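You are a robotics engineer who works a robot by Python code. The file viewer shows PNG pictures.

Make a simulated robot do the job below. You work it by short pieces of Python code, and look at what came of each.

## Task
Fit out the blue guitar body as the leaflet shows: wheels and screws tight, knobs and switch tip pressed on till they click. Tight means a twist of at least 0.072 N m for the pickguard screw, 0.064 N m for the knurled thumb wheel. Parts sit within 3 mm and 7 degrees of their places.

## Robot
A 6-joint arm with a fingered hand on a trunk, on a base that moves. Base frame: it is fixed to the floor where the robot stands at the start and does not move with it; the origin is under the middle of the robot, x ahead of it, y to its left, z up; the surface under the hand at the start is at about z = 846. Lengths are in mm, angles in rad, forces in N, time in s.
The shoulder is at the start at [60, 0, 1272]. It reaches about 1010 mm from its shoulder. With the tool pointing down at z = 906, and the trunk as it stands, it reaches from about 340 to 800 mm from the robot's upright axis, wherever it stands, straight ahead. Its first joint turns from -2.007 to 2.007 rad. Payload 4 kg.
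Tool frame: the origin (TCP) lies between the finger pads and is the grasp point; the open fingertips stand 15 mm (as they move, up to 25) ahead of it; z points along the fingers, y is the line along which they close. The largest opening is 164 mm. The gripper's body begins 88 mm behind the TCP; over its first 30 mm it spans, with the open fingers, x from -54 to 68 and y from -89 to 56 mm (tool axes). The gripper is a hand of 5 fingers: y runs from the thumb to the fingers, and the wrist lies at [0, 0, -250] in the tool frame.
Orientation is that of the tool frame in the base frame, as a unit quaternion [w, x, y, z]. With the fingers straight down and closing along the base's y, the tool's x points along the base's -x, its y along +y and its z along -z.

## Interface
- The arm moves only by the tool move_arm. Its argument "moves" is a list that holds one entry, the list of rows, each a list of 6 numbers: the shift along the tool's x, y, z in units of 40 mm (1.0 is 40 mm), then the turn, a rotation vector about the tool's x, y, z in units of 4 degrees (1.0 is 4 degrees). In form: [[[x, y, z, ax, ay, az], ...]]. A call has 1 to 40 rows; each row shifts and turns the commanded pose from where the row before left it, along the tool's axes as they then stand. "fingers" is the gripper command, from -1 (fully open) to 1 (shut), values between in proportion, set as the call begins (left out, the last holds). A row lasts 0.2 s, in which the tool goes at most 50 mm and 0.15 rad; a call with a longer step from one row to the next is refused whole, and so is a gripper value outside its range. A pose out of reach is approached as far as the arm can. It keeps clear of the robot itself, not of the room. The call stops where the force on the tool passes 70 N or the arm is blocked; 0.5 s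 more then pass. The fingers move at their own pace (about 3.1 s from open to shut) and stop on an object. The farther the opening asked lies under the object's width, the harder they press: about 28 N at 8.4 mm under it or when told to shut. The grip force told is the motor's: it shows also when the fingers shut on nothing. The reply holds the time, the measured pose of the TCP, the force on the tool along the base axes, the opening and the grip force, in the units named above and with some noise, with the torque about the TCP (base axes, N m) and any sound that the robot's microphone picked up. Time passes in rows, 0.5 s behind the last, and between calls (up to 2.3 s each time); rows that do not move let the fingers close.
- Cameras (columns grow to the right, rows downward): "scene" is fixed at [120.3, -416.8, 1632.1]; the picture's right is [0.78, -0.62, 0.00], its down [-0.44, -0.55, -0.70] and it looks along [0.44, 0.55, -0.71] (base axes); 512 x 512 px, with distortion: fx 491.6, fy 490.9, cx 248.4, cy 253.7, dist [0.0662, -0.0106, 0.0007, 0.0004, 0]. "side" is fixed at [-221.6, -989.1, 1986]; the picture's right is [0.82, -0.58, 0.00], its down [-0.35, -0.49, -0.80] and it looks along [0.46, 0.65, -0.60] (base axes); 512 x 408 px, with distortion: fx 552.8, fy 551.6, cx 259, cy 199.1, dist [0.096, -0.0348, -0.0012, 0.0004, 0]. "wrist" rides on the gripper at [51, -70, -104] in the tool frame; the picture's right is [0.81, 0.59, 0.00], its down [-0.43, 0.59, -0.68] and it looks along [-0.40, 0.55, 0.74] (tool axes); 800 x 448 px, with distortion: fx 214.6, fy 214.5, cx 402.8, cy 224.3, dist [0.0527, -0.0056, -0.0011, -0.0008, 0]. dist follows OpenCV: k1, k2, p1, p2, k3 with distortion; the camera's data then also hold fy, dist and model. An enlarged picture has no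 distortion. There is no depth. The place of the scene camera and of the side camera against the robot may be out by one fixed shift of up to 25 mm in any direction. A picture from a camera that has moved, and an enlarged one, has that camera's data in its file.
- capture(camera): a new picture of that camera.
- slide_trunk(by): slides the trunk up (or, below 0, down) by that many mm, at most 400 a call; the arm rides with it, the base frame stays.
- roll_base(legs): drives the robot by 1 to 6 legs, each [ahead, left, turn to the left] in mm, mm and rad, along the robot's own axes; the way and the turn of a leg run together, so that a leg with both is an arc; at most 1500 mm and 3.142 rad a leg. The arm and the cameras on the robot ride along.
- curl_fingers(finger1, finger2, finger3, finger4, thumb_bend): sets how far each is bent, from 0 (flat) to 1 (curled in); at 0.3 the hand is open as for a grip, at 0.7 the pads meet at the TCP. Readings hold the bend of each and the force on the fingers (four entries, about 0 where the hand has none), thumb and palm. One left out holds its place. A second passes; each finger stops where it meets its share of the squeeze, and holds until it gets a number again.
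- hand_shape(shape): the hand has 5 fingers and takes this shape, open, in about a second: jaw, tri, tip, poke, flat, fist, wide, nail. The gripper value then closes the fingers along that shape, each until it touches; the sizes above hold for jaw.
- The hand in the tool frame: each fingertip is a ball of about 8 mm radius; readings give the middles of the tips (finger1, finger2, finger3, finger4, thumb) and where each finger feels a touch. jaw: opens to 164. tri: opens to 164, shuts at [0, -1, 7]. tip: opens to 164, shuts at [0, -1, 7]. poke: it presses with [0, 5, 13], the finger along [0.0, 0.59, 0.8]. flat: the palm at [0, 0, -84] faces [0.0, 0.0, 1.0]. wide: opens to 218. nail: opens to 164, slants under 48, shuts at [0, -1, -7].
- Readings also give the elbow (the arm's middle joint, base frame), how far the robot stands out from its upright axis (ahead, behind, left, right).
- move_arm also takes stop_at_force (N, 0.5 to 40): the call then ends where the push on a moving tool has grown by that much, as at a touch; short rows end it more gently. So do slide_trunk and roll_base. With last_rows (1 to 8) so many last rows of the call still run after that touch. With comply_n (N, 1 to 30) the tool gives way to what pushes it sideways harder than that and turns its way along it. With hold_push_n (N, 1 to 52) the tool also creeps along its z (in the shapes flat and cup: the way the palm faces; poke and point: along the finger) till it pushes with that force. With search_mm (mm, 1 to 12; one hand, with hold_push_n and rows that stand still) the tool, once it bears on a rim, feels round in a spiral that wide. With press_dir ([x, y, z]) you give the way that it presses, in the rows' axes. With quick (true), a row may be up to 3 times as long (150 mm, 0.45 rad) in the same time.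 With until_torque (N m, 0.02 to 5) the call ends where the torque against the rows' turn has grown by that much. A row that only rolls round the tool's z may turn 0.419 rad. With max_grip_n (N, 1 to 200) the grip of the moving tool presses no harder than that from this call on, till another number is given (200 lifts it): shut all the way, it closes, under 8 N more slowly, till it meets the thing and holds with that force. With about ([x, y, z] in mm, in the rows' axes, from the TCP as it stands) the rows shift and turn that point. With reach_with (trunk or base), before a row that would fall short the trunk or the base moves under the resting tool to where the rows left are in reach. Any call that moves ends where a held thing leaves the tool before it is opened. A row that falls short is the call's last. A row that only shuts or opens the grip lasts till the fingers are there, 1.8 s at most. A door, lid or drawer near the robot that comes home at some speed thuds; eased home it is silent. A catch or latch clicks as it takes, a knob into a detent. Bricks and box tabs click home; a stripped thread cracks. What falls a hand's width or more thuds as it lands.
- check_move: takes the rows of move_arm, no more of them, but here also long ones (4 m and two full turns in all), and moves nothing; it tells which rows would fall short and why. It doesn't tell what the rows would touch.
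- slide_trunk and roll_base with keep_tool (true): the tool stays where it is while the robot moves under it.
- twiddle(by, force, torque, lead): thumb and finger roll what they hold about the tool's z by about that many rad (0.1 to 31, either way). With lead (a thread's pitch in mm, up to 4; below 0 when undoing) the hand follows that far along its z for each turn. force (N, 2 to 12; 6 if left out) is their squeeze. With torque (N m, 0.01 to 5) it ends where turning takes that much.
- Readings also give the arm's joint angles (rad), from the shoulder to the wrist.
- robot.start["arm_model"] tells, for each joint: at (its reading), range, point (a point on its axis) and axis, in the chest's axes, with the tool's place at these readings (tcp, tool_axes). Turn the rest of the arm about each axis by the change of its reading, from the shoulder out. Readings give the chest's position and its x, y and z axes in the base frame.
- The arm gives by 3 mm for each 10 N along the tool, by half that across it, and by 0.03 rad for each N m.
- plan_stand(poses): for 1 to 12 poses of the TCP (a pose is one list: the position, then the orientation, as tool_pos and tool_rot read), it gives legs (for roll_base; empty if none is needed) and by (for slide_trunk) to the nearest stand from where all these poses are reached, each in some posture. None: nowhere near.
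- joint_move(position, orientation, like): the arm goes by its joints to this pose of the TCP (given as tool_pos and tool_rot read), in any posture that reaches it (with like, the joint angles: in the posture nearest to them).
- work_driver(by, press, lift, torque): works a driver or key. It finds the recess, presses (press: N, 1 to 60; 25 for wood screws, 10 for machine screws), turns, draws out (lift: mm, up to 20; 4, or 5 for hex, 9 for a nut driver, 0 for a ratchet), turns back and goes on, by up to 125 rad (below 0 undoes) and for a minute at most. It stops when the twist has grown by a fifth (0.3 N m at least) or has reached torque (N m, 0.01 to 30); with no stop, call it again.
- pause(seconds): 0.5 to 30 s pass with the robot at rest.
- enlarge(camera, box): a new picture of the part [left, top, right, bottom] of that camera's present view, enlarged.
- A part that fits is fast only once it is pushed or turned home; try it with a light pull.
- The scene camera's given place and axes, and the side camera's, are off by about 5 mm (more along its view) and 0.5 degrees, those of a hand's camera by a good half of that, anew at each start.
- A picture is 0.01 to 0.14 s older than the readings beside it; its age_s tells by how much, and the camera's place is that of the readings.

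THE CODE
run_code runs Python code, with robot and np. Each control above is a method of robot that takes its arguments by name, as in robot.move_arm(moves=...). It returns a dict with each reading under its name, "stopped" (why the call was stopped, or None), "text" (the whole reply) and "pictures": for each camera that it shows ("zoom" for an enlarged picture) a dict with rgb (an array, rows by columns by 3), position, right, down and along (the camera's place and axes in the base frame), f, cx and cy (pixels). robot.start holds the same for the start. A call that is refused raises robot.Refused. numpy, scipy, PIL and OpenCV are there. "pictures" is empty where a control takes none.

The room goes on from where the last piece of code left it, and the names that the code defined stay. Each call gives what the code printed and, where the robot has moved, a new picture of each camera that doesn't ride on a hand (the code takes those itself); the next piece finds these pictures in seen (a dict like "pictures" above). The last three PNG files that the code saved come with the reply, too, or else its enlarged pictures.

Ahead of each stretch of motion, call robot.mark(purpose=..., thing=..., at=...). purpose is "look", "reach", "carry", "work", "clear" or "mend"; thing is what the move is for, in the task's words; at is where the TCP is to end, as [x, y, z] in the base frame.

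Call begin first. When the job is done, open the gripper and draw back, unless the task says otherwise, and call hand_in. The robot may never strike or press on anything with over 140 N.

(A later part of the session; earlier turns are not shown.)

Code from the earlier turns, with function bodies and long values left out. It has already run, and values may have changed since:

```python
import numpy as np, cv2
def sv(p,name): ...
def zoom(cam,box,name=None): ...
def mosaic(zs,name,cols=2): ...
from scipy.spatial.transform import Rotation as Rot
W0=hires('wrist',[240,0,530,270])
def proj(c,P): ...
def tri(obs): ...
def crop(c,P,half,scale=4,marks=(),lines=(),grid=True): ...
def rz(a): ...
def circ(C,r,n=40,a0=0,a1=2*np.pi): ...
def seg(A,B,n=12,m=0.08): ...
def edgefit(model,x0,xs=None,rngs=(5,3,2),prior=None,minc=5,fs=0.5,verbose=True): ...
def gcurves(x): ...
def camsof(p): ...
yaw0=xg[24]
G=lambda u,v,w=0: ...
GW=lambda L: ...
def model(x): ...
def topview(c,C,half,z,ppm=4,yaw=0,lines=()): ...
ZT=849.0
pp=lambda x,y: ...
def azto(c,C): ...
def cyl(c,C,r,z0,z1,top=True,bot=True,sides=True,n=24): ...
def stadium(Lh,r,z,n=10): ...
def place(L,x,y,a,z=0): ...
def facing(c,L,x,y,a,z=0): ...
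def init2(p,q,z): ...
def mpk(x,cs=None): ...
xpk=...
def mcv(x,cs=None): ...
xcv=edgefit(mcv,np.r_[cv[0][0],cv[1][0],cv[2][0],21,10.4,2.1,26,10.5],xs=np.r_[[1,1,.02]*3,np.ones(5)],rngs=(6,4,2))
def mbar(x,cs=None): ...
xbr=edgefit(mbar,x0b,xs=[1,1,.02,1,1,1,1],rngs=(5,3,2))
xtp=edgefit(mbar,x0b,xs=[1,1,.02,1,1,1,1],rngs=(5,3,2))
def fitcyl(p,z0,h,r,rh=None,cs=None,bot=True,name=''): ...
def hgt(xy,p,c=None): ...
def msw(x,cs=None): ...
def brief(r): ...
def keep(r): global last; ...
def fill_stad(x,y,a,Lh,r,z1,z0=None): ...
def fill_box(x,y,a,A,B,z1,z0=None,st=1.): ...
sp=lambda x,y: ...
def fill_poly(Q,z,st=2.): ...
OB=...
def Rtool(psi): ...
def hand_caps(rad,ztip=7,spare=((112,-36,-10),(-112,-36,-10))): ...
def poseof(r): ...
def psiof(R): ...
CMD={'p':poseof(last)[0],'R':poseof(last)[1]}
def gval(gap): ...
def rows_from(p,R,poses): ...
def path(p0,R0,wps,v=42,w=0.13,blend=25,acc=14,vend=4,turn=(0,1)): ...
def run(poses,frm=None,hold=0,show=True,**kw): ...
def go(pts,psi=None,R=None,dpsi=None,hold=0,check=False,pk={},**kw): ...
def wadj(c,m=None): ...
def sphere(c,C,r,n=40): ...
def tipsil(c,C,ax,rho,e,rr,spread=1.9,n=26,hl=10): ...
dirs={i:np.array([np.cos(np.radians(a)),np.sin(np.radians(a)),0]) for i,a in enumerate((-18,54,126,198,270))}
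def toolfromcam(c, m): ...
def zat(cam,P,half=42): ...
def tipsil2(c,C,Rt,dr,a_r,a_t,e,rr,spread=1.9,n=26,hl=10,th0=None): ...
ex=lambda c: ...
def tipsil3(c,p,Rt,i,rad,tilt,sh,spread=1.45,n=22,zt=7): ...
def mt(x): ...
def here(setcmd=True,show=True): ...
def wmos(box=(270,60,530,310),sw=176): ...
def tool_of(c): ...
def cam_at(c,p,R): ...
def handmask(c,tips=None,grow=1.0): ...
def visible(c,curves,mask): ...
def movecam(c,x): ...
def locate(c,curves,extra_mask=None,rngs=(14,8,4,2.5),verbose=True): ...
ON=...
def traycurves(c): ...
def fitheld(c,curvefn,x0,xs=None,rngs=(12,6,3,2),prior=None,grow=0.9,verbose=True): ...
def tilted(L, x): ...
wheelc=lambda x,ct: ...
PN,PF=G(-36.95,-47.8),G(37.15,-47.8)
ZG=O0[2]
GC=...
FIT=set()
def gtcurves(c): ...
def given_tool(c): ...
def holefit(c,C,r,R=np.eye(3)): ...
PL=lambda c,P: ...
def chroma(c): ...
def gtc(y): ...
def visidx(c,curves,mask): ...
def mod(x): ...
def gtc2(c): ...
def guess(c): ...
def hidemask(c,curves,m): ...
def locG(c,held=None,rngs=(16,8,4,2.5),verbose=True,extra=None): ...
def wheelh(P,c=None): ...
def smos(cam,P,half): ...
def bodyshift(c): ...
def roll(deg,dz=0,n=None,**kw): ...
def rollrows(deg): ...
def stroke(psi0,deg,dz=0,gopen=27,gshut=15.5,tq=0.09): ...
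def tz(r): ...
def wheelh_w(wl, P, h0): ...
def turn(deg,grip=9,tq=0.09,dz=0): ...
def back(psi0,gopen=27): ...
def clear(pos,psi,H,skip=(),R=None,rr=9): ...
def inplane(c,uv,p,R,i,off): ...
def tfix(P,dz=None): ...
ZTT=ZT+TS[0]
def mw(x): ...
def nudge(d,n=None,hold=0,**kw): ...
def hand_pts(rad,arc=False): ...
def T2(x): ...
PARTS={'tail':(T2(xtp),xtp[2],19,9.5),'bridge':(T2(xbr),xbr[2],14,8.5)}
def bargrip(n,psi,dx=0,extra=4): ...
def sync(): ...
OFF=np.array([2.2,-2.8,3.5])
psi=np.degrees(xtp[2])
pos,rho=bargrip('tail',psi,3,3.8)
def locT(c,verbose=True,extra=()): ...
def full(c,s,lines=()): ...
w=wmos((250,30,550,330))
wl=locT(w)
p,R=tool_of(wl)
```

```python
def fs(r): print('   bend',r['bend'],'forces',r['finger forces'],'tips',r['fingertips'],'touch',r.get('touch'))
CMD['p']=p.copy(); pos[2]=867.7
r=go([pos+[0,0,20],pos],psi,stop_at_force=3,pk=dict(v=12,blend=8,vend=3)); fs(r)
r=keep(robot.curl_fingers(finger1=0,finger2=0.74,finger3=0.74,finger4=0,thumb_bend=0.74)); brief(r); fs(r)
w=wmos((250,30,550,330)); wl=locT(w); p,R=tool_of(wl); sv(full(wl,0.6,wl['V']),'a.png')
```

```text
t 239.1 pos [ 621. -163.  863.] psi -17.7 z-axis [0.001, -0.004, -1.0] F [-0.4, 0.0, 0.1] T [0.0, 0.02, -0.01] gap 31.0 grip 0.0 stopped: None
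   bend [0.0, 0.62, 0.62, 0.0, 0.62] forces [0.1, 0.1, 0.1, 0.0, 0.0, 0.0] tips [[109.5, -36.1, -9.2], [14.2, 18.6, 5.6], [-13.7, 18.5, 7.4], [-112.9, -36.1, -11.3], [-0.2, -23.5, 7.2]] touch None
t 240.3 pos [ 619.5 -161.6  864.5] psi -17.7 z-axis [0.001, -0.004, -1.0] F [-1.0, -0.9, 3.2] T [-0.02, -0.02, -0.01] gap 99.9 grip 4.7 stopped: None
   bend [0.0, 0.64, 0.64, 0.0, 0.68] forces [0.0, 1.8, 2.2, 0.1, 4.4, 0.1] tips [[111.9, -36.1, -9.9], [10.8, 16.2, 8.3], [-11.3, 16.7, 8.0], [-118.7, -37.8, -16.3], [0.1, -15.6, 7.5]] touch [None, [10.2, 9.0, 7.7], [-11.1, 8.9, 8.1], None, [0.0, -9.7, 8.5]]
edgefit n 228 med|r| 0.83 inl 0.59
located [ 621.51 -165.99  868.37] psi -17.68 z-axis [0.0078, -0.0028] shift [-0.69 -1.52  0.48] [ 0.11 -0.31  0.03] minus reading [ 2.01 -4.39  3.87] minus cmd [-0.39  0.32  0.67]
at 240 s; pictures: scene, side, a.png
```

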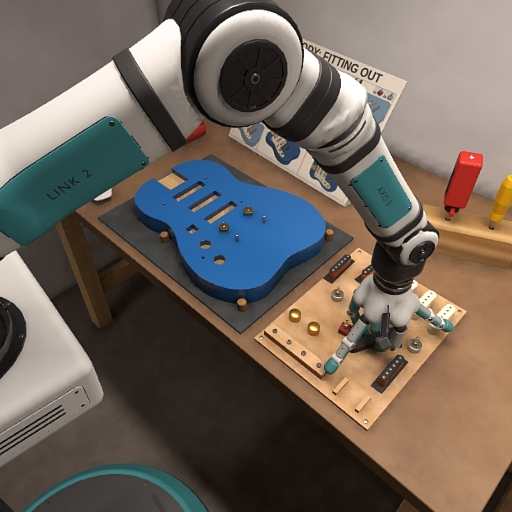

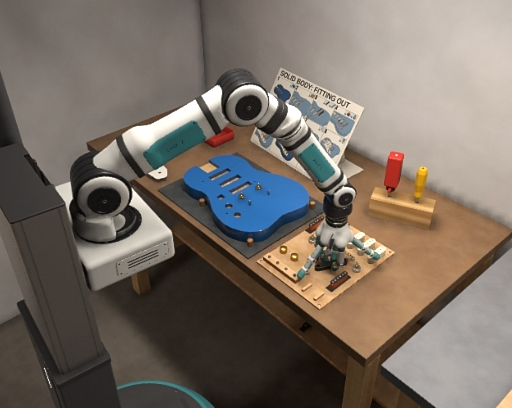

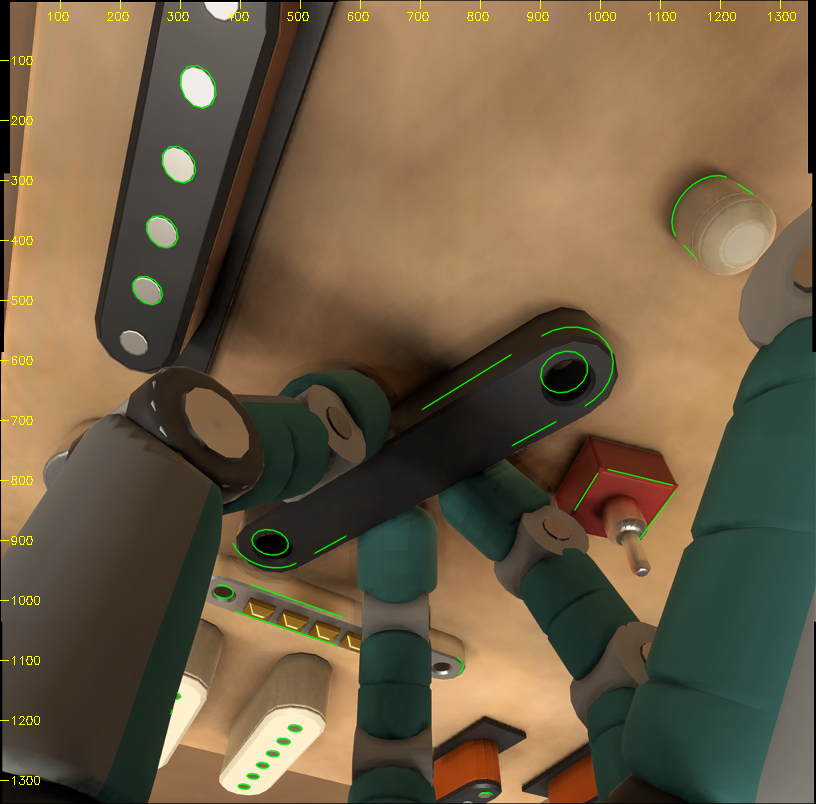

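```python
ON.discard('tail'); OB.pop('tail')
TP=G(0.2,-92.15); PSG=np.degrees(yaw0)
robot.mark(purpose='carry',thing='black tailpiece onto its studs',at=[*TP[:2],ZG+17])
CMD['p']=p.copy(); q=p.copy()
r=run([(q+[0,0,d],CMD['R']) for d in(3,9,18,30)]); fs(r)
if max(r['finger forces'])>2:
    tg=TP-Rtool(PSG)@[3,-1.5,0]; p=CMD['p']
    r=go([p+[0,0,55],[tg[0],tg[1]-40,958],[*tg[:2],ZG+18+17+8]],PSG,hold=2,pk=dict(blend=45,turn=(0.1,0.9),acc=10)); fs(r); print(r['mean force'])
    w=wmos((250,30,550,330)); wl=locG(w,extra=[circ(PF+[0,0,11.5],10.9),circ(PN+[0,0,11.5],10.9)]); p,R=tool_of(wl)
    sv(full(wl,0.7,wl['V']+[l for u in(-40.8,41.2) for l in cyl(wl,G(u,-92.15),3.6,ZG,ZG+17)]),'a.png')
```

```text
t 241.5 pos [ 619.4 -162.6  894.6] psi -17.7 z-axis [0.001, -0.004, -1.0] F [0.2, -0.6, -0.7] T [-0.02, 0.01, 0.0] gap 100.3 grip 4.4 stopped: None
   bend [0.0, 0.63, 0.64, 0.0, 0.69] forces [0.0, 2.0, 1.9, 0.0, 3.9, 0.0] tips [[111.9, -36.1, -9.9], [11.2, 15.7, 8.9], [-10.8, 16.0, 9.4], [-118.7, -37.8, -16.3], [-0.1, -16.3, 8.7]] touch [None, [11.7, 8.7, 9.0], [-10.6, 8.9, 8.9], None, [0.4, -10.0, 8.7]]
t 245.6 pos [608.1 174.  931.8] psi 6.7 z-axis [0.006, -0.002, -1.0] F [-0.4, -1.1, -1.0] T [0.01, 0.02, -0.01] gap 100.6 grip 3.8 stopped: None
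   bend [0.0, 0.63, 0.64, 0.0, 0.69] forces [0.0, 2.0, 2.0, 0.0, 4.0, 0.0] tips [[111.9, -36.1, -9.9], [11.2, 15.7, 8.9], [-10.8, 16.0, 9.4], [-118.7, -37.8, -16.3], [-0.1, -16.3, 8.7]] touch [None, [11.2, 9.0, 9.6], [-11.0, 8.9, 9.0], None, [0.6, -9.7, 9.6]]
[-0.18, -0.09, -0.82]
edgefit n 125 med|r| 0.57 inl 0.68
located [610.12 170.52 937.05] psi 6.87 z-axis [0.0009, -0.0098] shift [ 0.23 -0.32  1.88] [-0.46  0.24  0.19] minus reading [ 2.02 -3.48  5.25] minus cmd [ 2.54 -0.48  0.28]
at 246 s; pictures: scene, side, a.png
```

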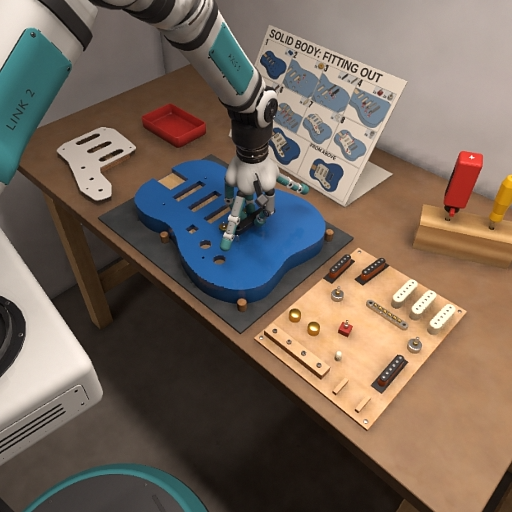

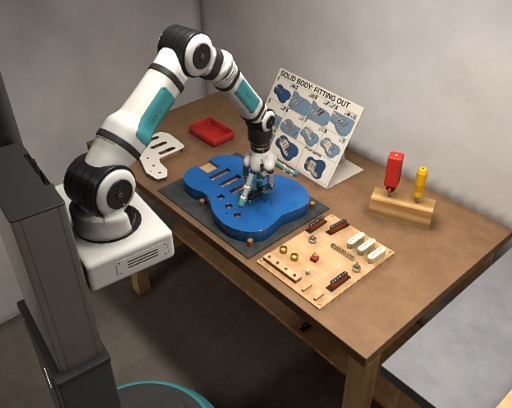

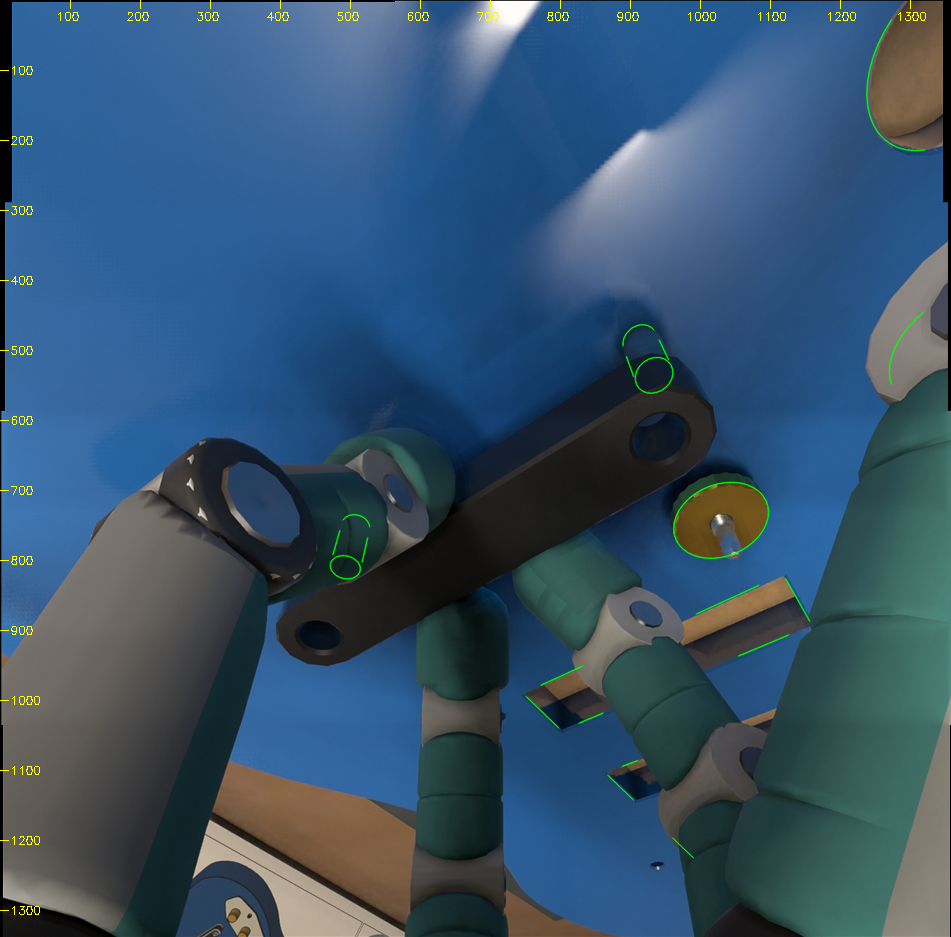

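```python
def gextra(c):
    L=[circ(P+[0,0,11.5],10.8,40) for P in(PF,PN)] if 'bridge' not in FIT else []
    if 'guard' not in FIT: L+=[GW(circ([*GC[n],0],2.75,16)) for n in('Hpot','Hbr','Hnn','Hnf')]
    return L
def locG(c,held=None,rngs=(16,8,4,2.5),verbose=True,extra=None):
    c=guess(c); wc=chroma(c); m=handmask(wc,grow=0.95).astype(np.uint8)
    if held is not None: m=hidemask(cam_at(c,np.zeros(3),np.eye(3)),held,m)
    V=visible(wc,gtc2(c),m>0); V2=visible(c,gextra(c)+list(extra or []),m>0)
    def mod(x):
        a,b=movecam(wc,x),movecam(c,x); return [(a,l) for l in V]+[(b,l) for l in V2]
    y=edgefit(mod,np.zeros(6),xs=[1,1,1,.005,.005,.005],rngs=rngs,fs=1.0,prior=lambda x:np.r_[x[:2]/1.0,x[2]/0.4,x[3:5]/0.0007,x[5]/0.003],minc=6,verbose=verbose)
    o=movecam(c,y); o['V']=V+V2; p,R=tool_of(o)
    if verbose: print('located',p,'psi %.2f'%psiof(R),'z-axis',np.round(R[:2,2],4).tolist(),'shift',y[:3],np.degrees(y[3:]),'minus reading',p-poseof(last)[0],'minus cmd',p-CMD['p'])
    return o
def barc(Lh,r,h,rh,rc=None):
    def f(x,ct):
        L=stadium(Lh,r,0,16)+[circ([s_*Lh,0,0],rc or rh,24) for s_ in(-1,1)]
        return tilted(L+[seg([-Lh,-r,h],[Lh,-r,h],16),circ([Lh,0,h],r,8,-1.5,-0.7)],x)
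    return f
tailc=barc(41.05,9.4,13.1,4.6,5.25)
x,ct,Ls=fitheld(w,tailc,[3,-1,4,0,0,0],[1,1,1,.02,.02,.02],prior=lambda x:np.r_[x[3:5]/0.02],grow=1.0); print('top in tool',x[:3],np.degrees(x[3:]))
wl=locG(w,held=[np.vstack(tailc(x,None))]); p,R=tool_of(wl)
def report(x,p,R,target,ang):
    Rk=R@Rot.from_rotvec(x[3:6]).as_matrix(); C=R@x[:3]+p; a=np.degrees(np.arctan2(Rk[1,0],Rk[0,0])); da=(ang-a+90)%180-90
    print('part top',C,'target',target,'error',C[:2]-target[:2],'turn needed %.2f'%da,'part tilt',np.degrees(Rk[:2,2])); return C,da,Rk
C,da,Rk=report(x,p,R,TP,PSG); Lw=[l@R.T+p for l in tailc(x,None)]
s_=zat('scene',p-[0,0,10])
ST=lambda c:[l for u in(-40.8,41.2) for l in cyl(c,G(u,-92.15),3.8,ZG,ZG+17,top=False)]
mosaic([crop(wl,(720,680),(440,330),0.9,lines=wl['V']+Lw+ST(wl)),crop(s_,p-[0,0,15],(150,130),2.3,lines=Lw+ST(s_))],'a.png')
```

```text
edgefit n 94 med|r| 0.94 inl 0.51
top in tool [ 2.38 -0.66  4.69] [-0.21 -0.41 -0.01]
edgefit n 127 med|r| 0.70 inl 0.61
located [609.74 170.53 936.24] psi 6.67 z-axis [0.0047, -0.0016] shift [-0.15 -0.31  1.07] [ 0.01  0.02 -0.01] minus reading [ 1.64 -3.47  4.44] minus cmd [ 2.16 -0.48 -0.54]
part top [607.47 169.59 931.53] target [604.78 169.15 893.77] error [2.69 0.44] turn needed 0.27 part tilt [0.66 0.16]
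at 246 s; pictures: a.png
```

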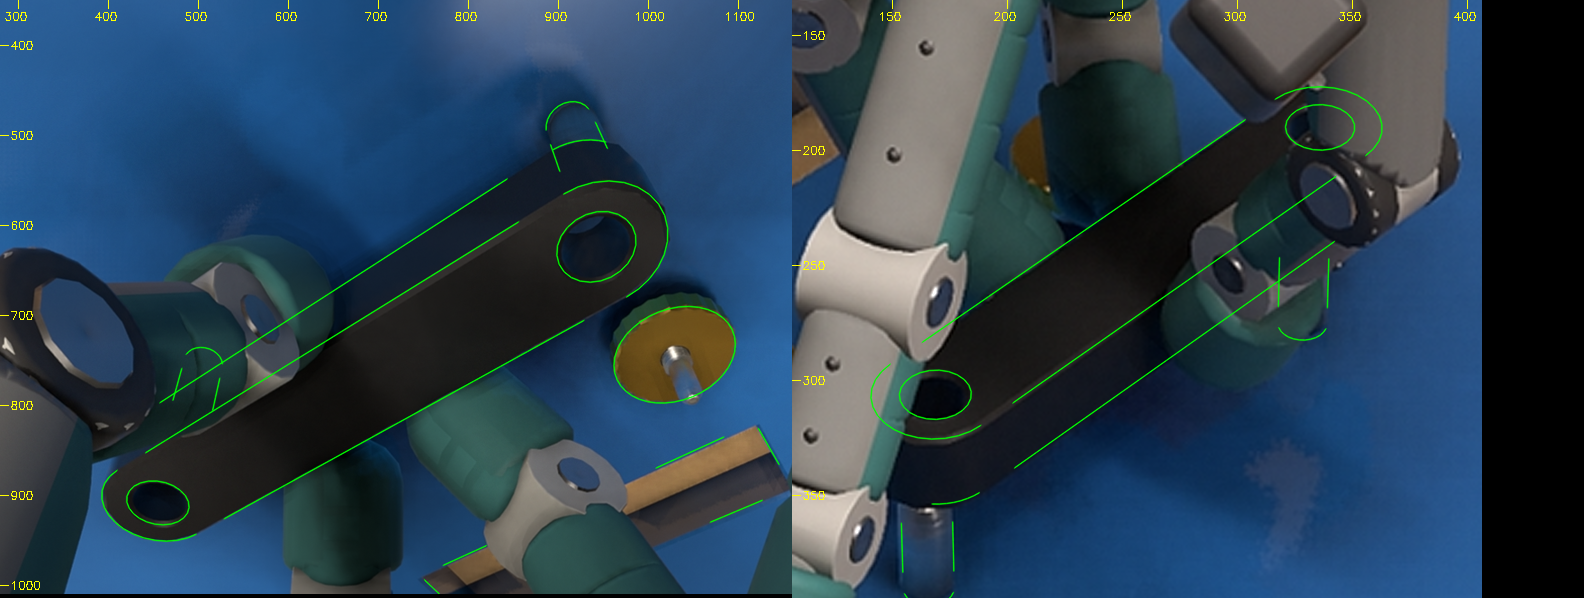

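```python
def lower(C,target,da,steps,first=3,**kw):
    """shift part point C onto target (xy), turn by da about it, and go down by the listed depths"""
    Rn=rz(np.radians(da))@CMD['R']; q=CMD['p']+np.r_[target[:2]-C[:2],0]+((rz(np.radians(da))-np.eye(3))@(p-C))*[1,1,0]
    return run([(q-[0,0,d],Rn) for d in steps],**kw)
CMD['p']=p.copy()
r=lower(C,TP,da,[2,4,5.5,7,8.5,10,12.5,15.5,18.5,21,23,24.5,25.5,26.5],stop_at_force=2.5); fs(r)
s_=zat('scene',TP+[0,0,10]); w=zat('wrist',TP+[0,0,10],70)
Lt=[GW(l) for l in place(stadium(41.05,9.4,13.1)+[circ([s__*41.05,0,13.1],5.25) for s__ in(-1,1)],0.2,-92.15,0)]
mosaic([w['rgb'],crop(s_,TP+[0,0,10],(150,112),2,lines=Lt)],'a.png')
```

```text
t 248.8 pos [606.3 173.5 908.4] psi 7.0 z-axis [0.002, -0.002, -1.0] F [-1.9, 0.1, 0.5] T [-0.02, 0.06, -0.03] gap 100.6 grip 4.2 stopped: stopped in row 14: the force on the tool changed by as much as was asked; the commanded pose now lies on the row's line, as far along as the tool got
   bend [0.0, 0.63, 0.64, 0.0, 0.69] forces [0.0, 2.2, 2.2, 0.0, 4.6, 0.0] tips [[111.9, -36.1, -9.9], [10.9, 14.8, 8.5], [-10.9, 15.0, 8.9], [-118.7, -37.8, -16.3], [-0.1, -16.3, 8.7]] touch [None, [11.4, 8.9, 9.2], [-11.4, 8.7, 8.8], None, [0.4, -10.0, 9.1]]
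at 249 s; pictures: scene, side, a.png
```

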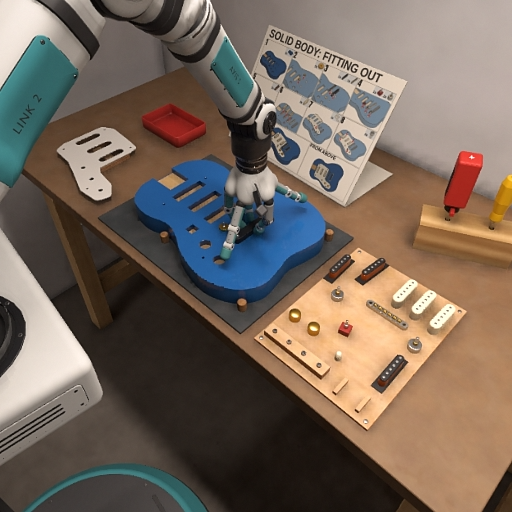

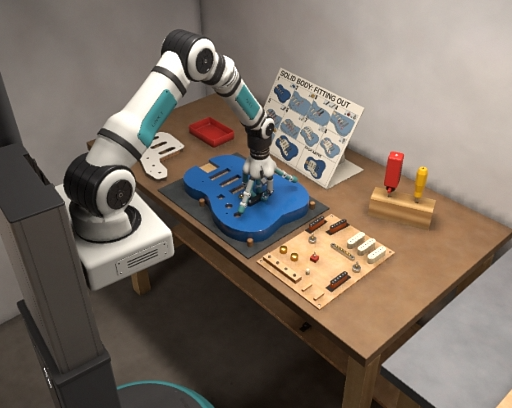

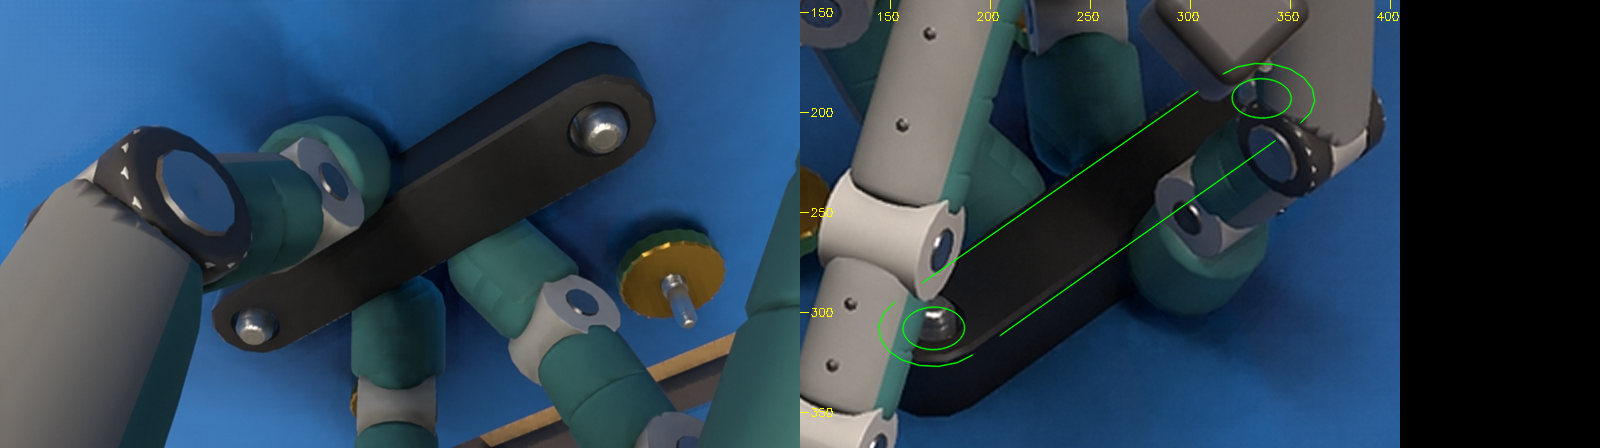

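```python
robot.mark(purpose='clear',thing='black tailpiece',at=[*TP[:2],955])
sync(); r=run([],hold=1,fingers=gval(30),show=False); fs(r)
FIT.add('tail'); OB['tailG']=fill_stad(*TP[:2],yaw0,41,9.5,ZG+13.2,ZG)
psi=np.degrees(xbr[2]); pos,rho=bargrip('bridge',psi,-3.3,3.5); print(pos,rho,2*(rho-8))
robot.mark(purpose='reach',thing='bridge',at=list(pos))
p=CMD['p']
r=go([p+[0,0,45],[pos[0]-5,pos[1]+25,958],[*pos[:2],903]],psi,pk=dict(blend=45,turn=(0.1,0.85)),hold=1)
w=wmos((250,30,550,330)); wl=locT(w); p,R=tool_of(wl); sv(full(wl,0.7,wl['V']),'a.png')
```

```text
bend [0.0, 0.62, 0.62, 0.0, 0.63] forces [0.0, 0.0, 0.1, 0.0, 0.0, 0.0] tips [[108.6, -36.6, -7.6], [13.8, 19.3, 6.8], [-13.8, 18.6, 5.5], [-111.7, -35.9, -9.7], [0.7, -22.8, 6.8]] touch None
[ 685.99 -139.32  866.2 ] 20.08374792703151 24.16749585406302
t 255.2 pos [ 682.1 -134.7  900. ] psi -83.5 z-axis [-0.003, -0.003, -1.0] F [0.5, -0.3, 0.1] T [-0.03, -0.01, 0.0] gap 30.6 grip 0.1 stopped: None
edgefit n 157 med|r| 0.49 inl 0.71
located [ 682.94 -139.26  904.37] psi -83.58 z-axis [-0.0024, -0.0032] shift [-1.41 -1.23  0.72] [ 0.01 -0.04 -0.11] minus reading [ 0.84 -4.56  4.37] minus cmd [-3.05  0.07  1.37]
at 255 s; pictures: scene, side, a.png
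```

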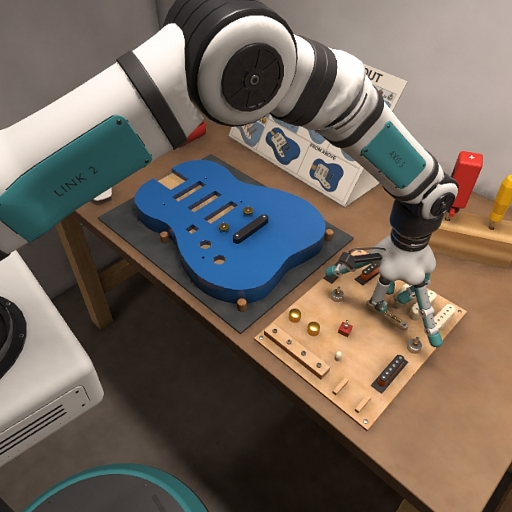

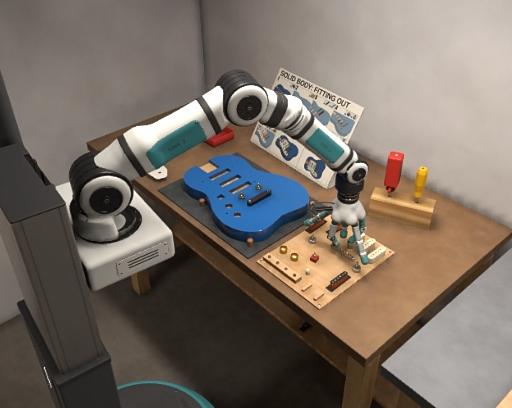

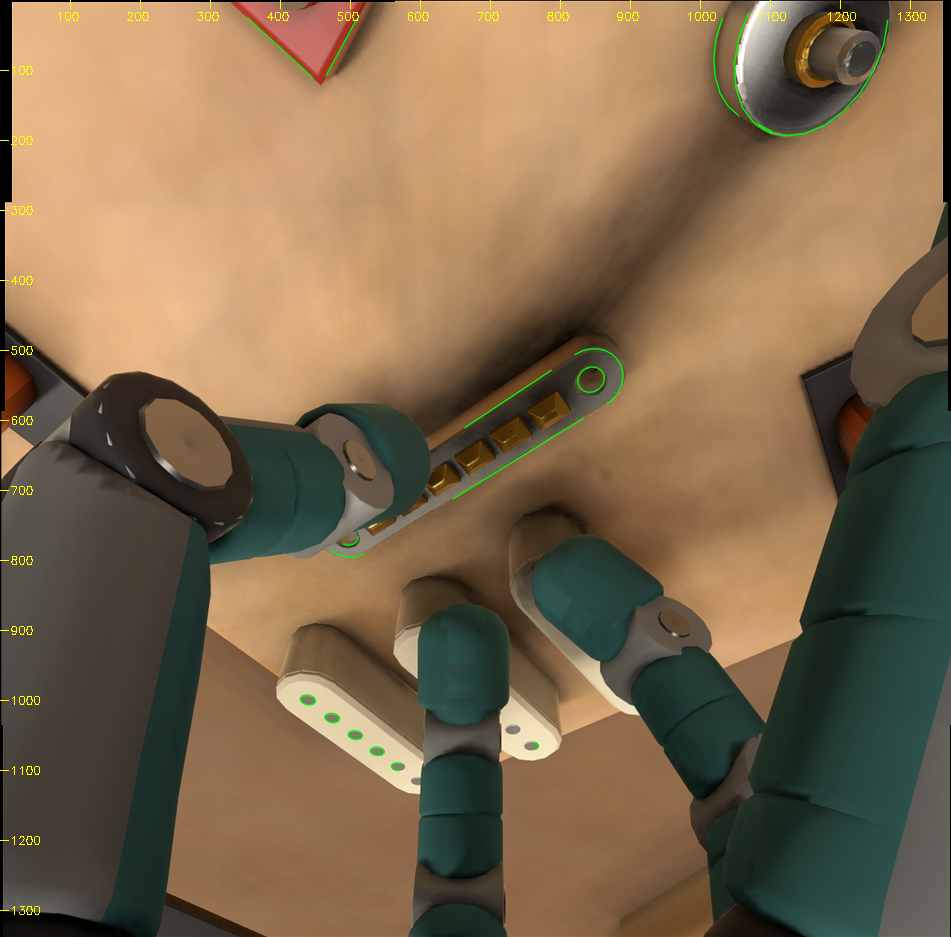

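```python
s_=zat('scene',TP+[0,10,10])
Wf=W0['rgb'][1280:1420,280:420]
mosaic([crop(s_,TP+[0,10,10],(150,130),1.7,lines=Lt),cv2.resize(Wf[::-1,::-1],None,fx=3.2,fy=3.2,interpolation=cv2.INTER_CUBIC),cv2.resize(zoom('scene',[318,60,360,102])['rgb'],(448,448)),crop(wl,np.r_[T2(xbr),ZTT+8],(260,200),1.1)],'a.png',2)
```

```text
at 255 s; pictures: a.png
```

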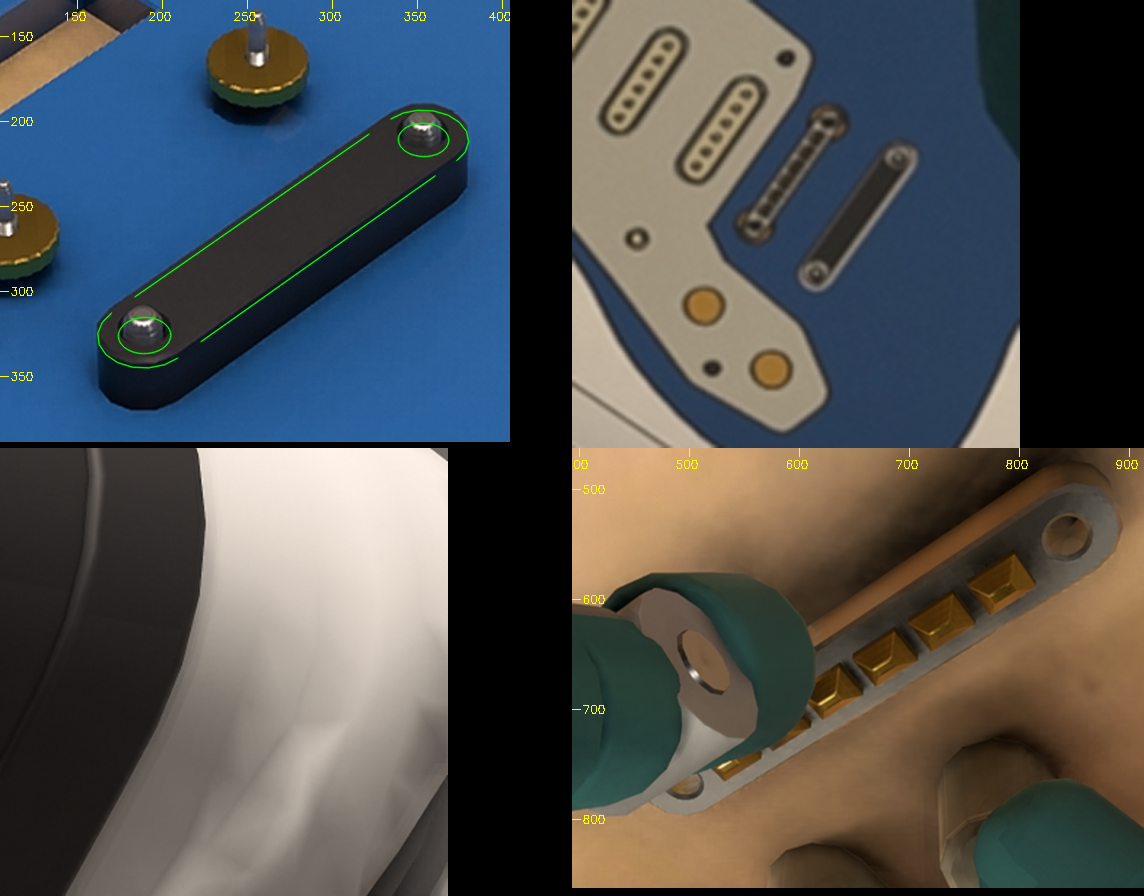

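```python
CMD['p']=p.copy(); pos[2]=867.4; pos[0]-=0.3
r=go([pos+[0,0,26],pos],psi,fingers=gval(24),stop_at_force=3,pk=dict(v=12,blend=8,vend=3)); fs(r)
w=wmos((250,30,550,330)); wl=locT(w); p,R=tool_of(wl); print('off',p-pos); sv(full(wl,0.6,wl['V']),'a.png')
```

```text
t 257.2 pos [ 685.4 -136.1  862.9] psi -83.5 z-axis [-0.003, -0.003, -1.0] F [0.8, -0.1, 0.7] T [0.02, 0.03, 0.0] gap 23.9 grip 0.1 stopped: None
   bend [0.0, 0.64, 0.64, 0.0, 0.64] forces [0.0, 0.0, 0.1, 0.0, 0.1, 0.0] tips [[113.2, -36.6, -11.1], [11.8, 15.4, 5.6], [-12.3, 16.9, 6.4], [-112.5, -35.6, -11.3], [-0.3, -19.9, 6.1]] touch None
edgefit n 235 med|r| 0.48 inl 0.72
located [ 685.63 -139.45  866.99] psi -83.60 z-axis [-0.0021, -0.004] shift [-1.83 -0.32  0.8 ] [-0.08 -0.08 -0.11] minus reading [ 0.23 -3.35  4.09] minus cmd [-0.06 -0.12 -0.41]
off [-0.06 -0.12 -0.41]
at 257 s; pictures: scene, side, a.png
```

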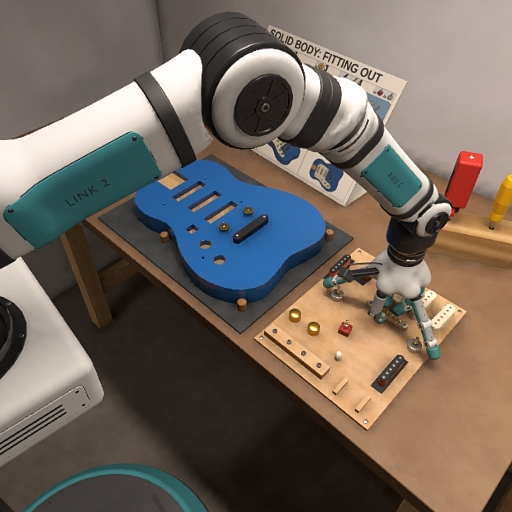

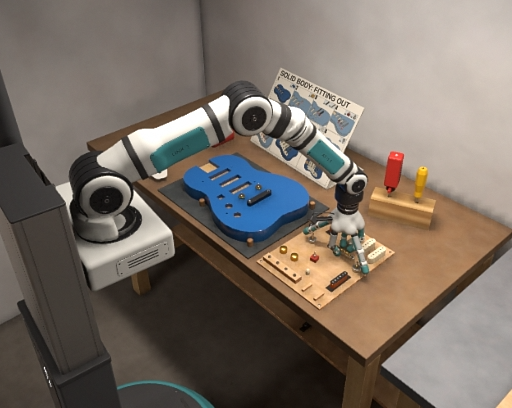

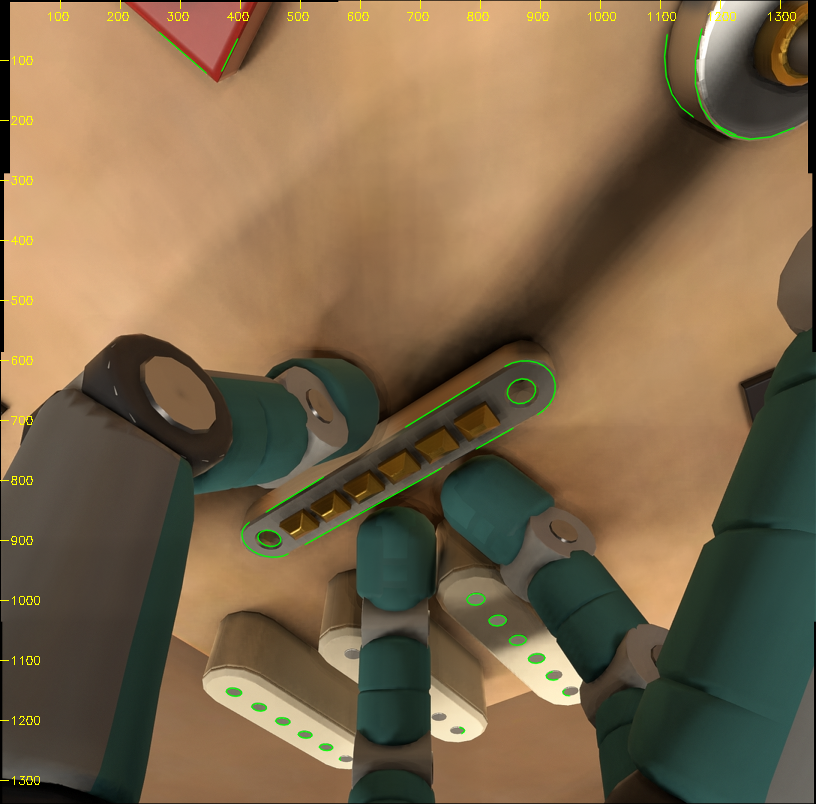

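```python
def pinch(b=0.76,bt=None):
    r=keep(robot.curl_fingers(finger2=b,finger3=b,thumb_bend=bt or b)); brief(r); fs(r); return r
r=pinch()
ON.discard('bridge'); OB.pop('bridge')
BR=G(0.1,-47.8)
robot.mark(purpose='carry',thing='bridge onto the posts',at=[*BR[:2],ZG+28])
CMD['p']=p.copy(); q=p.copy()
r=run([(q+[0,0,d],CMD['R']) for d in(3,9,18,30)]); fs(r)
if max(r['finger forces'])>2:
    tg=BR-Rtool(PSG-180)@[-3.3,-1.5,0]; p=CMD['p']
    r=go([p+[0,0,55],[tg[0]+5,tg[1]-40,965],[*tg[:2],ZG+23+16.5+7]],PSG-180,hold=2,pk=dict(blend=45,turn=(0.1,0.9),acc=10)); fs(r); print(r['mean force'])
    w=wmos((250,30,550,330))
    brc=barc(37.05,7,8.3,2.95,3.1)
    x,ct,Ls=fitheld(w,brc,[-3.3,-1,8,0,0,0],[1,1,1,.02,.02,.02],prior=lambda x:np.r_[x[3:5]/0.02],grow=1.0,rngs=(16,10,5,3,2)); print('top in tool',x[:3],np.degrees(x[3:]))
    wl=locG(w,held=[np.vstack(brc(x,None))],extra=[l+[0,0,1] for l in Lt[:4]]); p,R=tool_of(wl)
    C,da,Rk=report(x,p,R,BR,PSG); Lw=[l@R.T+p for l in brc(x,None)]; s_=zat('scene',p-[0,0,15])
    PI=lambda c:[l for P in(PN,PF) for l in cyl(c,P,1.85,ZG+14,ZG+22.5,bot=False)]
    mosaic([crop(wl,(660,620),(440,380),0.9,lines=wl['V']+Lw+PI(wl)),crop(s_,p-[0,0,20],(150,130),2.5,lines=Lw+PI(s_))],'a.png')
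```

```text
t 258.5 pos [ 683.8 -136.7  864.2] psi -83.5 z-axis [-0.003, -0.003, -1.0] F [-0.3, 0.1, 2.8] T [0.01, 0.02, 0.01] gap 101.5 grip 5.1 stopped: None
   bend [0.0, 0.67, 0.67, 0.0, 0.69] forces [0.0, 1.7, 2.6, 0.0, 5.6, 0.0] tips [[113.2, -36.6, -11.1], [7.6, 12.0, 6.4], [-8.0, 12.4, 6.1], [-112.5, -35.6, -11.3], [-0.1, -13.0, 7.7]] touch [None, [7.8, 6.2, 8.7], [-8.3, 6.3, 9.3], None, [0.4, -7.9, 9.1]]
t 259.7 pos [ 684.9 -136.3  892.6] psi -83.5 z-axis [-0.003, -0.003, -1.0] F [0.6, 0.0, -1.1] T [0.0, 0.03, 0.04] gap 102.5 grip 4.8 stopped: None
   bend [0.0, 0.67, 0.67, 0.0, 0.69] forces [0.0, 2.2, 2.6, 0.0, 4.1, 0.1] tips [[113.2, -36.6, -11.1], [7.6, 12.0, 6.4], [-8.0, 12.4, 6.1], [-112.5, -35.6, -11.3], [0.7, -9.7, 6.6]] touch [None, [10.3, 9.2, 14.0], [-8.3, 7.5, 13.7], None, [-0.1, -4.5, 9.1]]
t 264.5 pos [603.2 214.8 936.4] psi -173.0 z-axis [0.002, 0.0, -1.0] F [0.0, 0.0, -0.9] T [0.01, -0.01, -0.01] gap 102.5 grip 4.2 stopped: None
   bend [0.0, 0.67, 0.67, 0.0, 0.7] forces [0.0, 2.0, 2.5, 0.0, 4.0, 0.1] tips [[113.2, -36.6, -11.1], [7.6, 12.0, 6.4], [-8.0, 12.4, 6.1], [-112.5, -35.6, -11.3], [0.7, -9.7, 6.6]] touch [None, [10.8, 9.1, 13.7], [-10.0, 8.2, 14.3], None, [0.1, -5.5, 9.4]]
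[0.28, -0.05, -0.99]
edgefit n 49 med|r| 1.06 inl 0.47
top in tool [-3.02 -0.51  7.98] [ 0.11 -0.7   1.44]
edgefit n 214 med|r| 0.72 inl 0.63
located [605.56 212.11 940.73] psi -172.93 z-axis [0.0019, 0.0] shift [ 0.44 -0.39  0.74] [-0.04  0.03 -0.02] minus reading [ 2.36 -2.69  4.33] minus cmd [2.79 0.04 0.46]
part top [602.51 212.25 932.74] target [599.31 213.17 893.77] error [ 3.2  -0.92] turn needed 1.32 part tilt [-0.6   0.04]
at 264 s; pictures: scene, side, a.png
```

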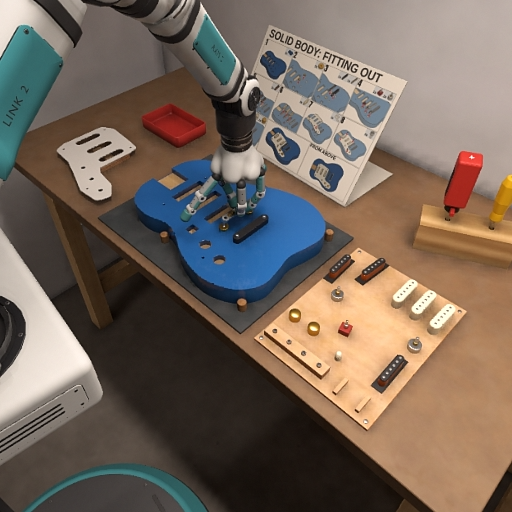

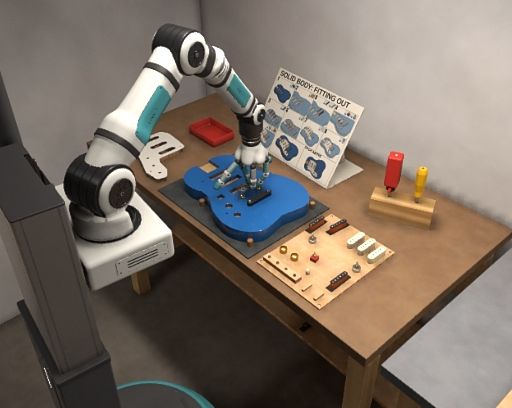

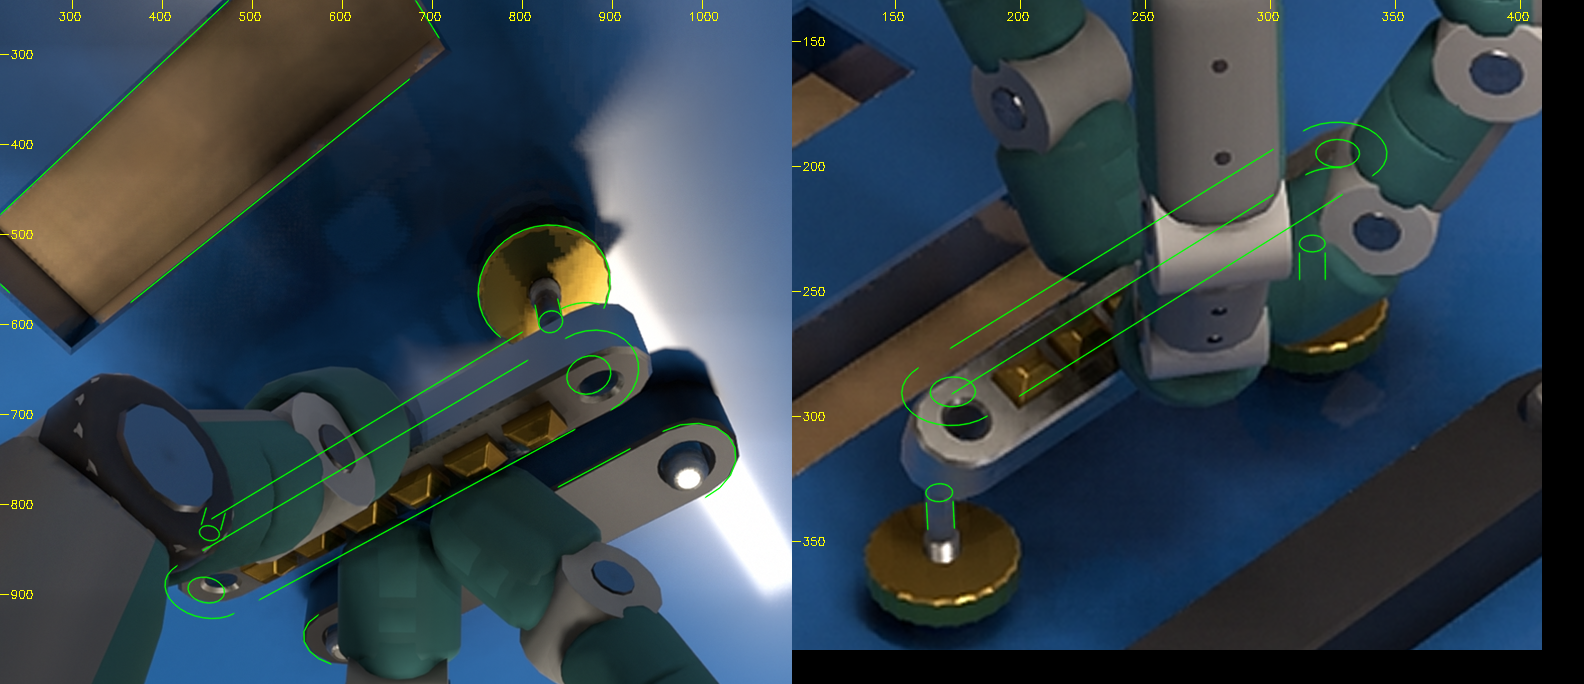

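```python
d_=zat('side',p-[0,0,15])
A=tri([(wl,(889,666)),(s_,(178.5,300.5))]); print('near hole',A,R.T@(A-p),proj(wl,A),proj(s_,A))
def brc2(x,ct=None):
    L=stadium(37.05,6.6,0,16)+[circ([s_*37.05,0,0],3.3,24) for s_ in(-1,1)]+[seg([-37,-7,8.3],[37,-7,8.3],16),circ([37.05,0,8.3],7,8,-1.5,-0.7)]
    return tilted(L,x)
ims=[]
for roll0 in(0.3,0.5):
    x0=np.r_[R.T@(A-p)-[37,0,0],roll0,0,0]
    x,ct,Ls=fitheld(w,brc2,x0,[1,1,1,.02,.02,.02],grow=1.0,rngs=(10,6,4,3,2)); print('top in tool',x[:3],np.degrees(x[3:]))
Lw=[l@R.T+p for l in brc2(x)]
mosaic([crop(wl,(670,760),(310,220),1.5,lines=Lw),crop(s_,(210,290),(80,66),5,lines=Lw[:6])],'a.png')
```

```text
near hole [611.   216.67 910.15] [ 5.9  -3.86 30.59] [678.92 655.85] [263.53 274.22]
edgefit n 8 med|r| 0.31 inl 1.00
top in tool [  76.86  -68.92 -110.35] [ 30.45 -73.46 123.53]
edgefit n 18 med|r| 0.08 inl 1.00
top in tool [ 54.19 -41.29 -54.74] [ 43.71  54.89 -86.96]
at 264 s; pictures: a.png
```

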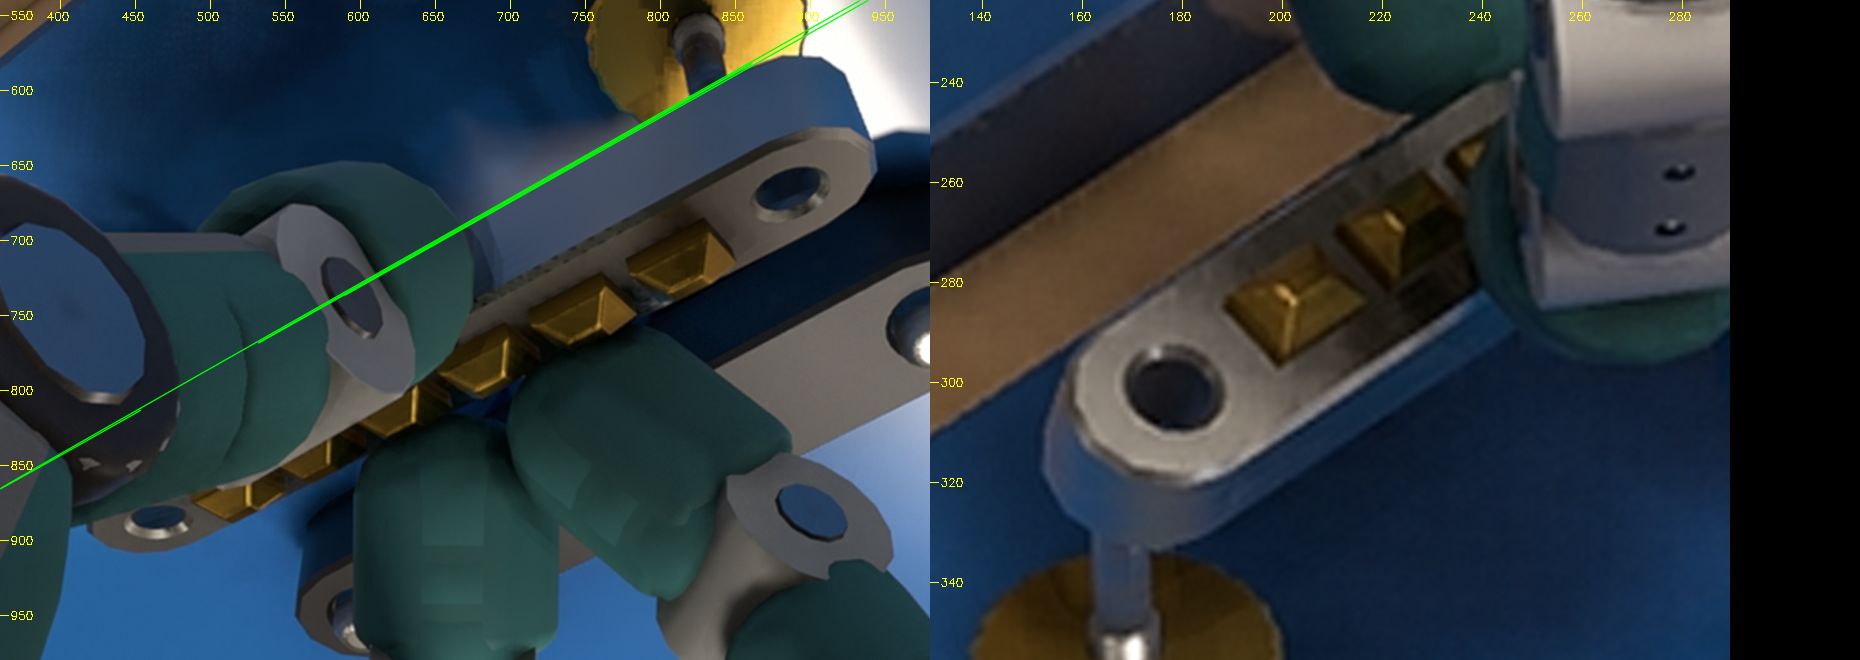

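```python
A=tri([(wl,(467,887)),(s_,(178.5,301))]); print('near hole',A,R.T@(A-p),proj(wl,A),proj(s_,A))
ct=cam_at(w,np.zeros(3),np.eye(3))
def side_of(c):
    return 1
def mb(x,R_=None):
    out=[]
    f=lambda L:[l@R.T+p for l in tilted(L,x)]
    out+=[(wl,l) for l in f([circ([37.05,0,0],3.35,24),circ([-37.05,0,0],3.35,24),circ([37.05,0,0],6.7,14,-1.3,1.5),seg([12,-6.7,0],[36,-6.7,0],14),seg([14,-7,8.3],[36,-7,8.3],14),seg([28,6.7,0],[37,6.7,0],6),circ([-37.05,0,0],6.7,8,1.6,3.1)])]
    out+=[(s_,l) for l in f([circ([-37.05,0,0],3.35,24),circ([-37.05,0,0],6.7,14,1.6,4.6),seg([-37,-6.7,0],[-18,-6.7,0],10),seg([-37,6.7,0],[-20,6.7,0],10),seg([-37,7,8.3],[-20,7,8.3],10)])]
    return out
for roll0 in(0.25,0.4):
    x=edgefit(mb,np.r_[R.T@(A-p)+[37,0,0],roll0,0,0],xs=[1,1,1,.02,.02,.02],rngs=(8,5,3,2),fs=1.0); print('top in tool',x[:3],np.degrees(x[3:]))
Ls=mb(x)
mosaic([crop(wl,(670,760),(310,220),1.5,lines=[l for c,l in Ls if c is wl]),crop(s_,(210,290),(80,66),5,lines=[l for c,l in Ls if c is s_])],'a.png')
```

```text
near hole [566.35 206.24 929.42] [-39.65   1.    11.24] [465.8  886.91] [179.04 301.06]
edgefit n 124 med|r| 0.54 inl 0.69
top in tool [-3.2   1.01 11.12] [21.84  0.59 -0.31]
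edgefit n 124 med|r| 0.79 inl 0.60
top in tool [-3.22  0.62 10.87] [25.54  1.01 -0.89]
at 264 s; pictures: a.png
```

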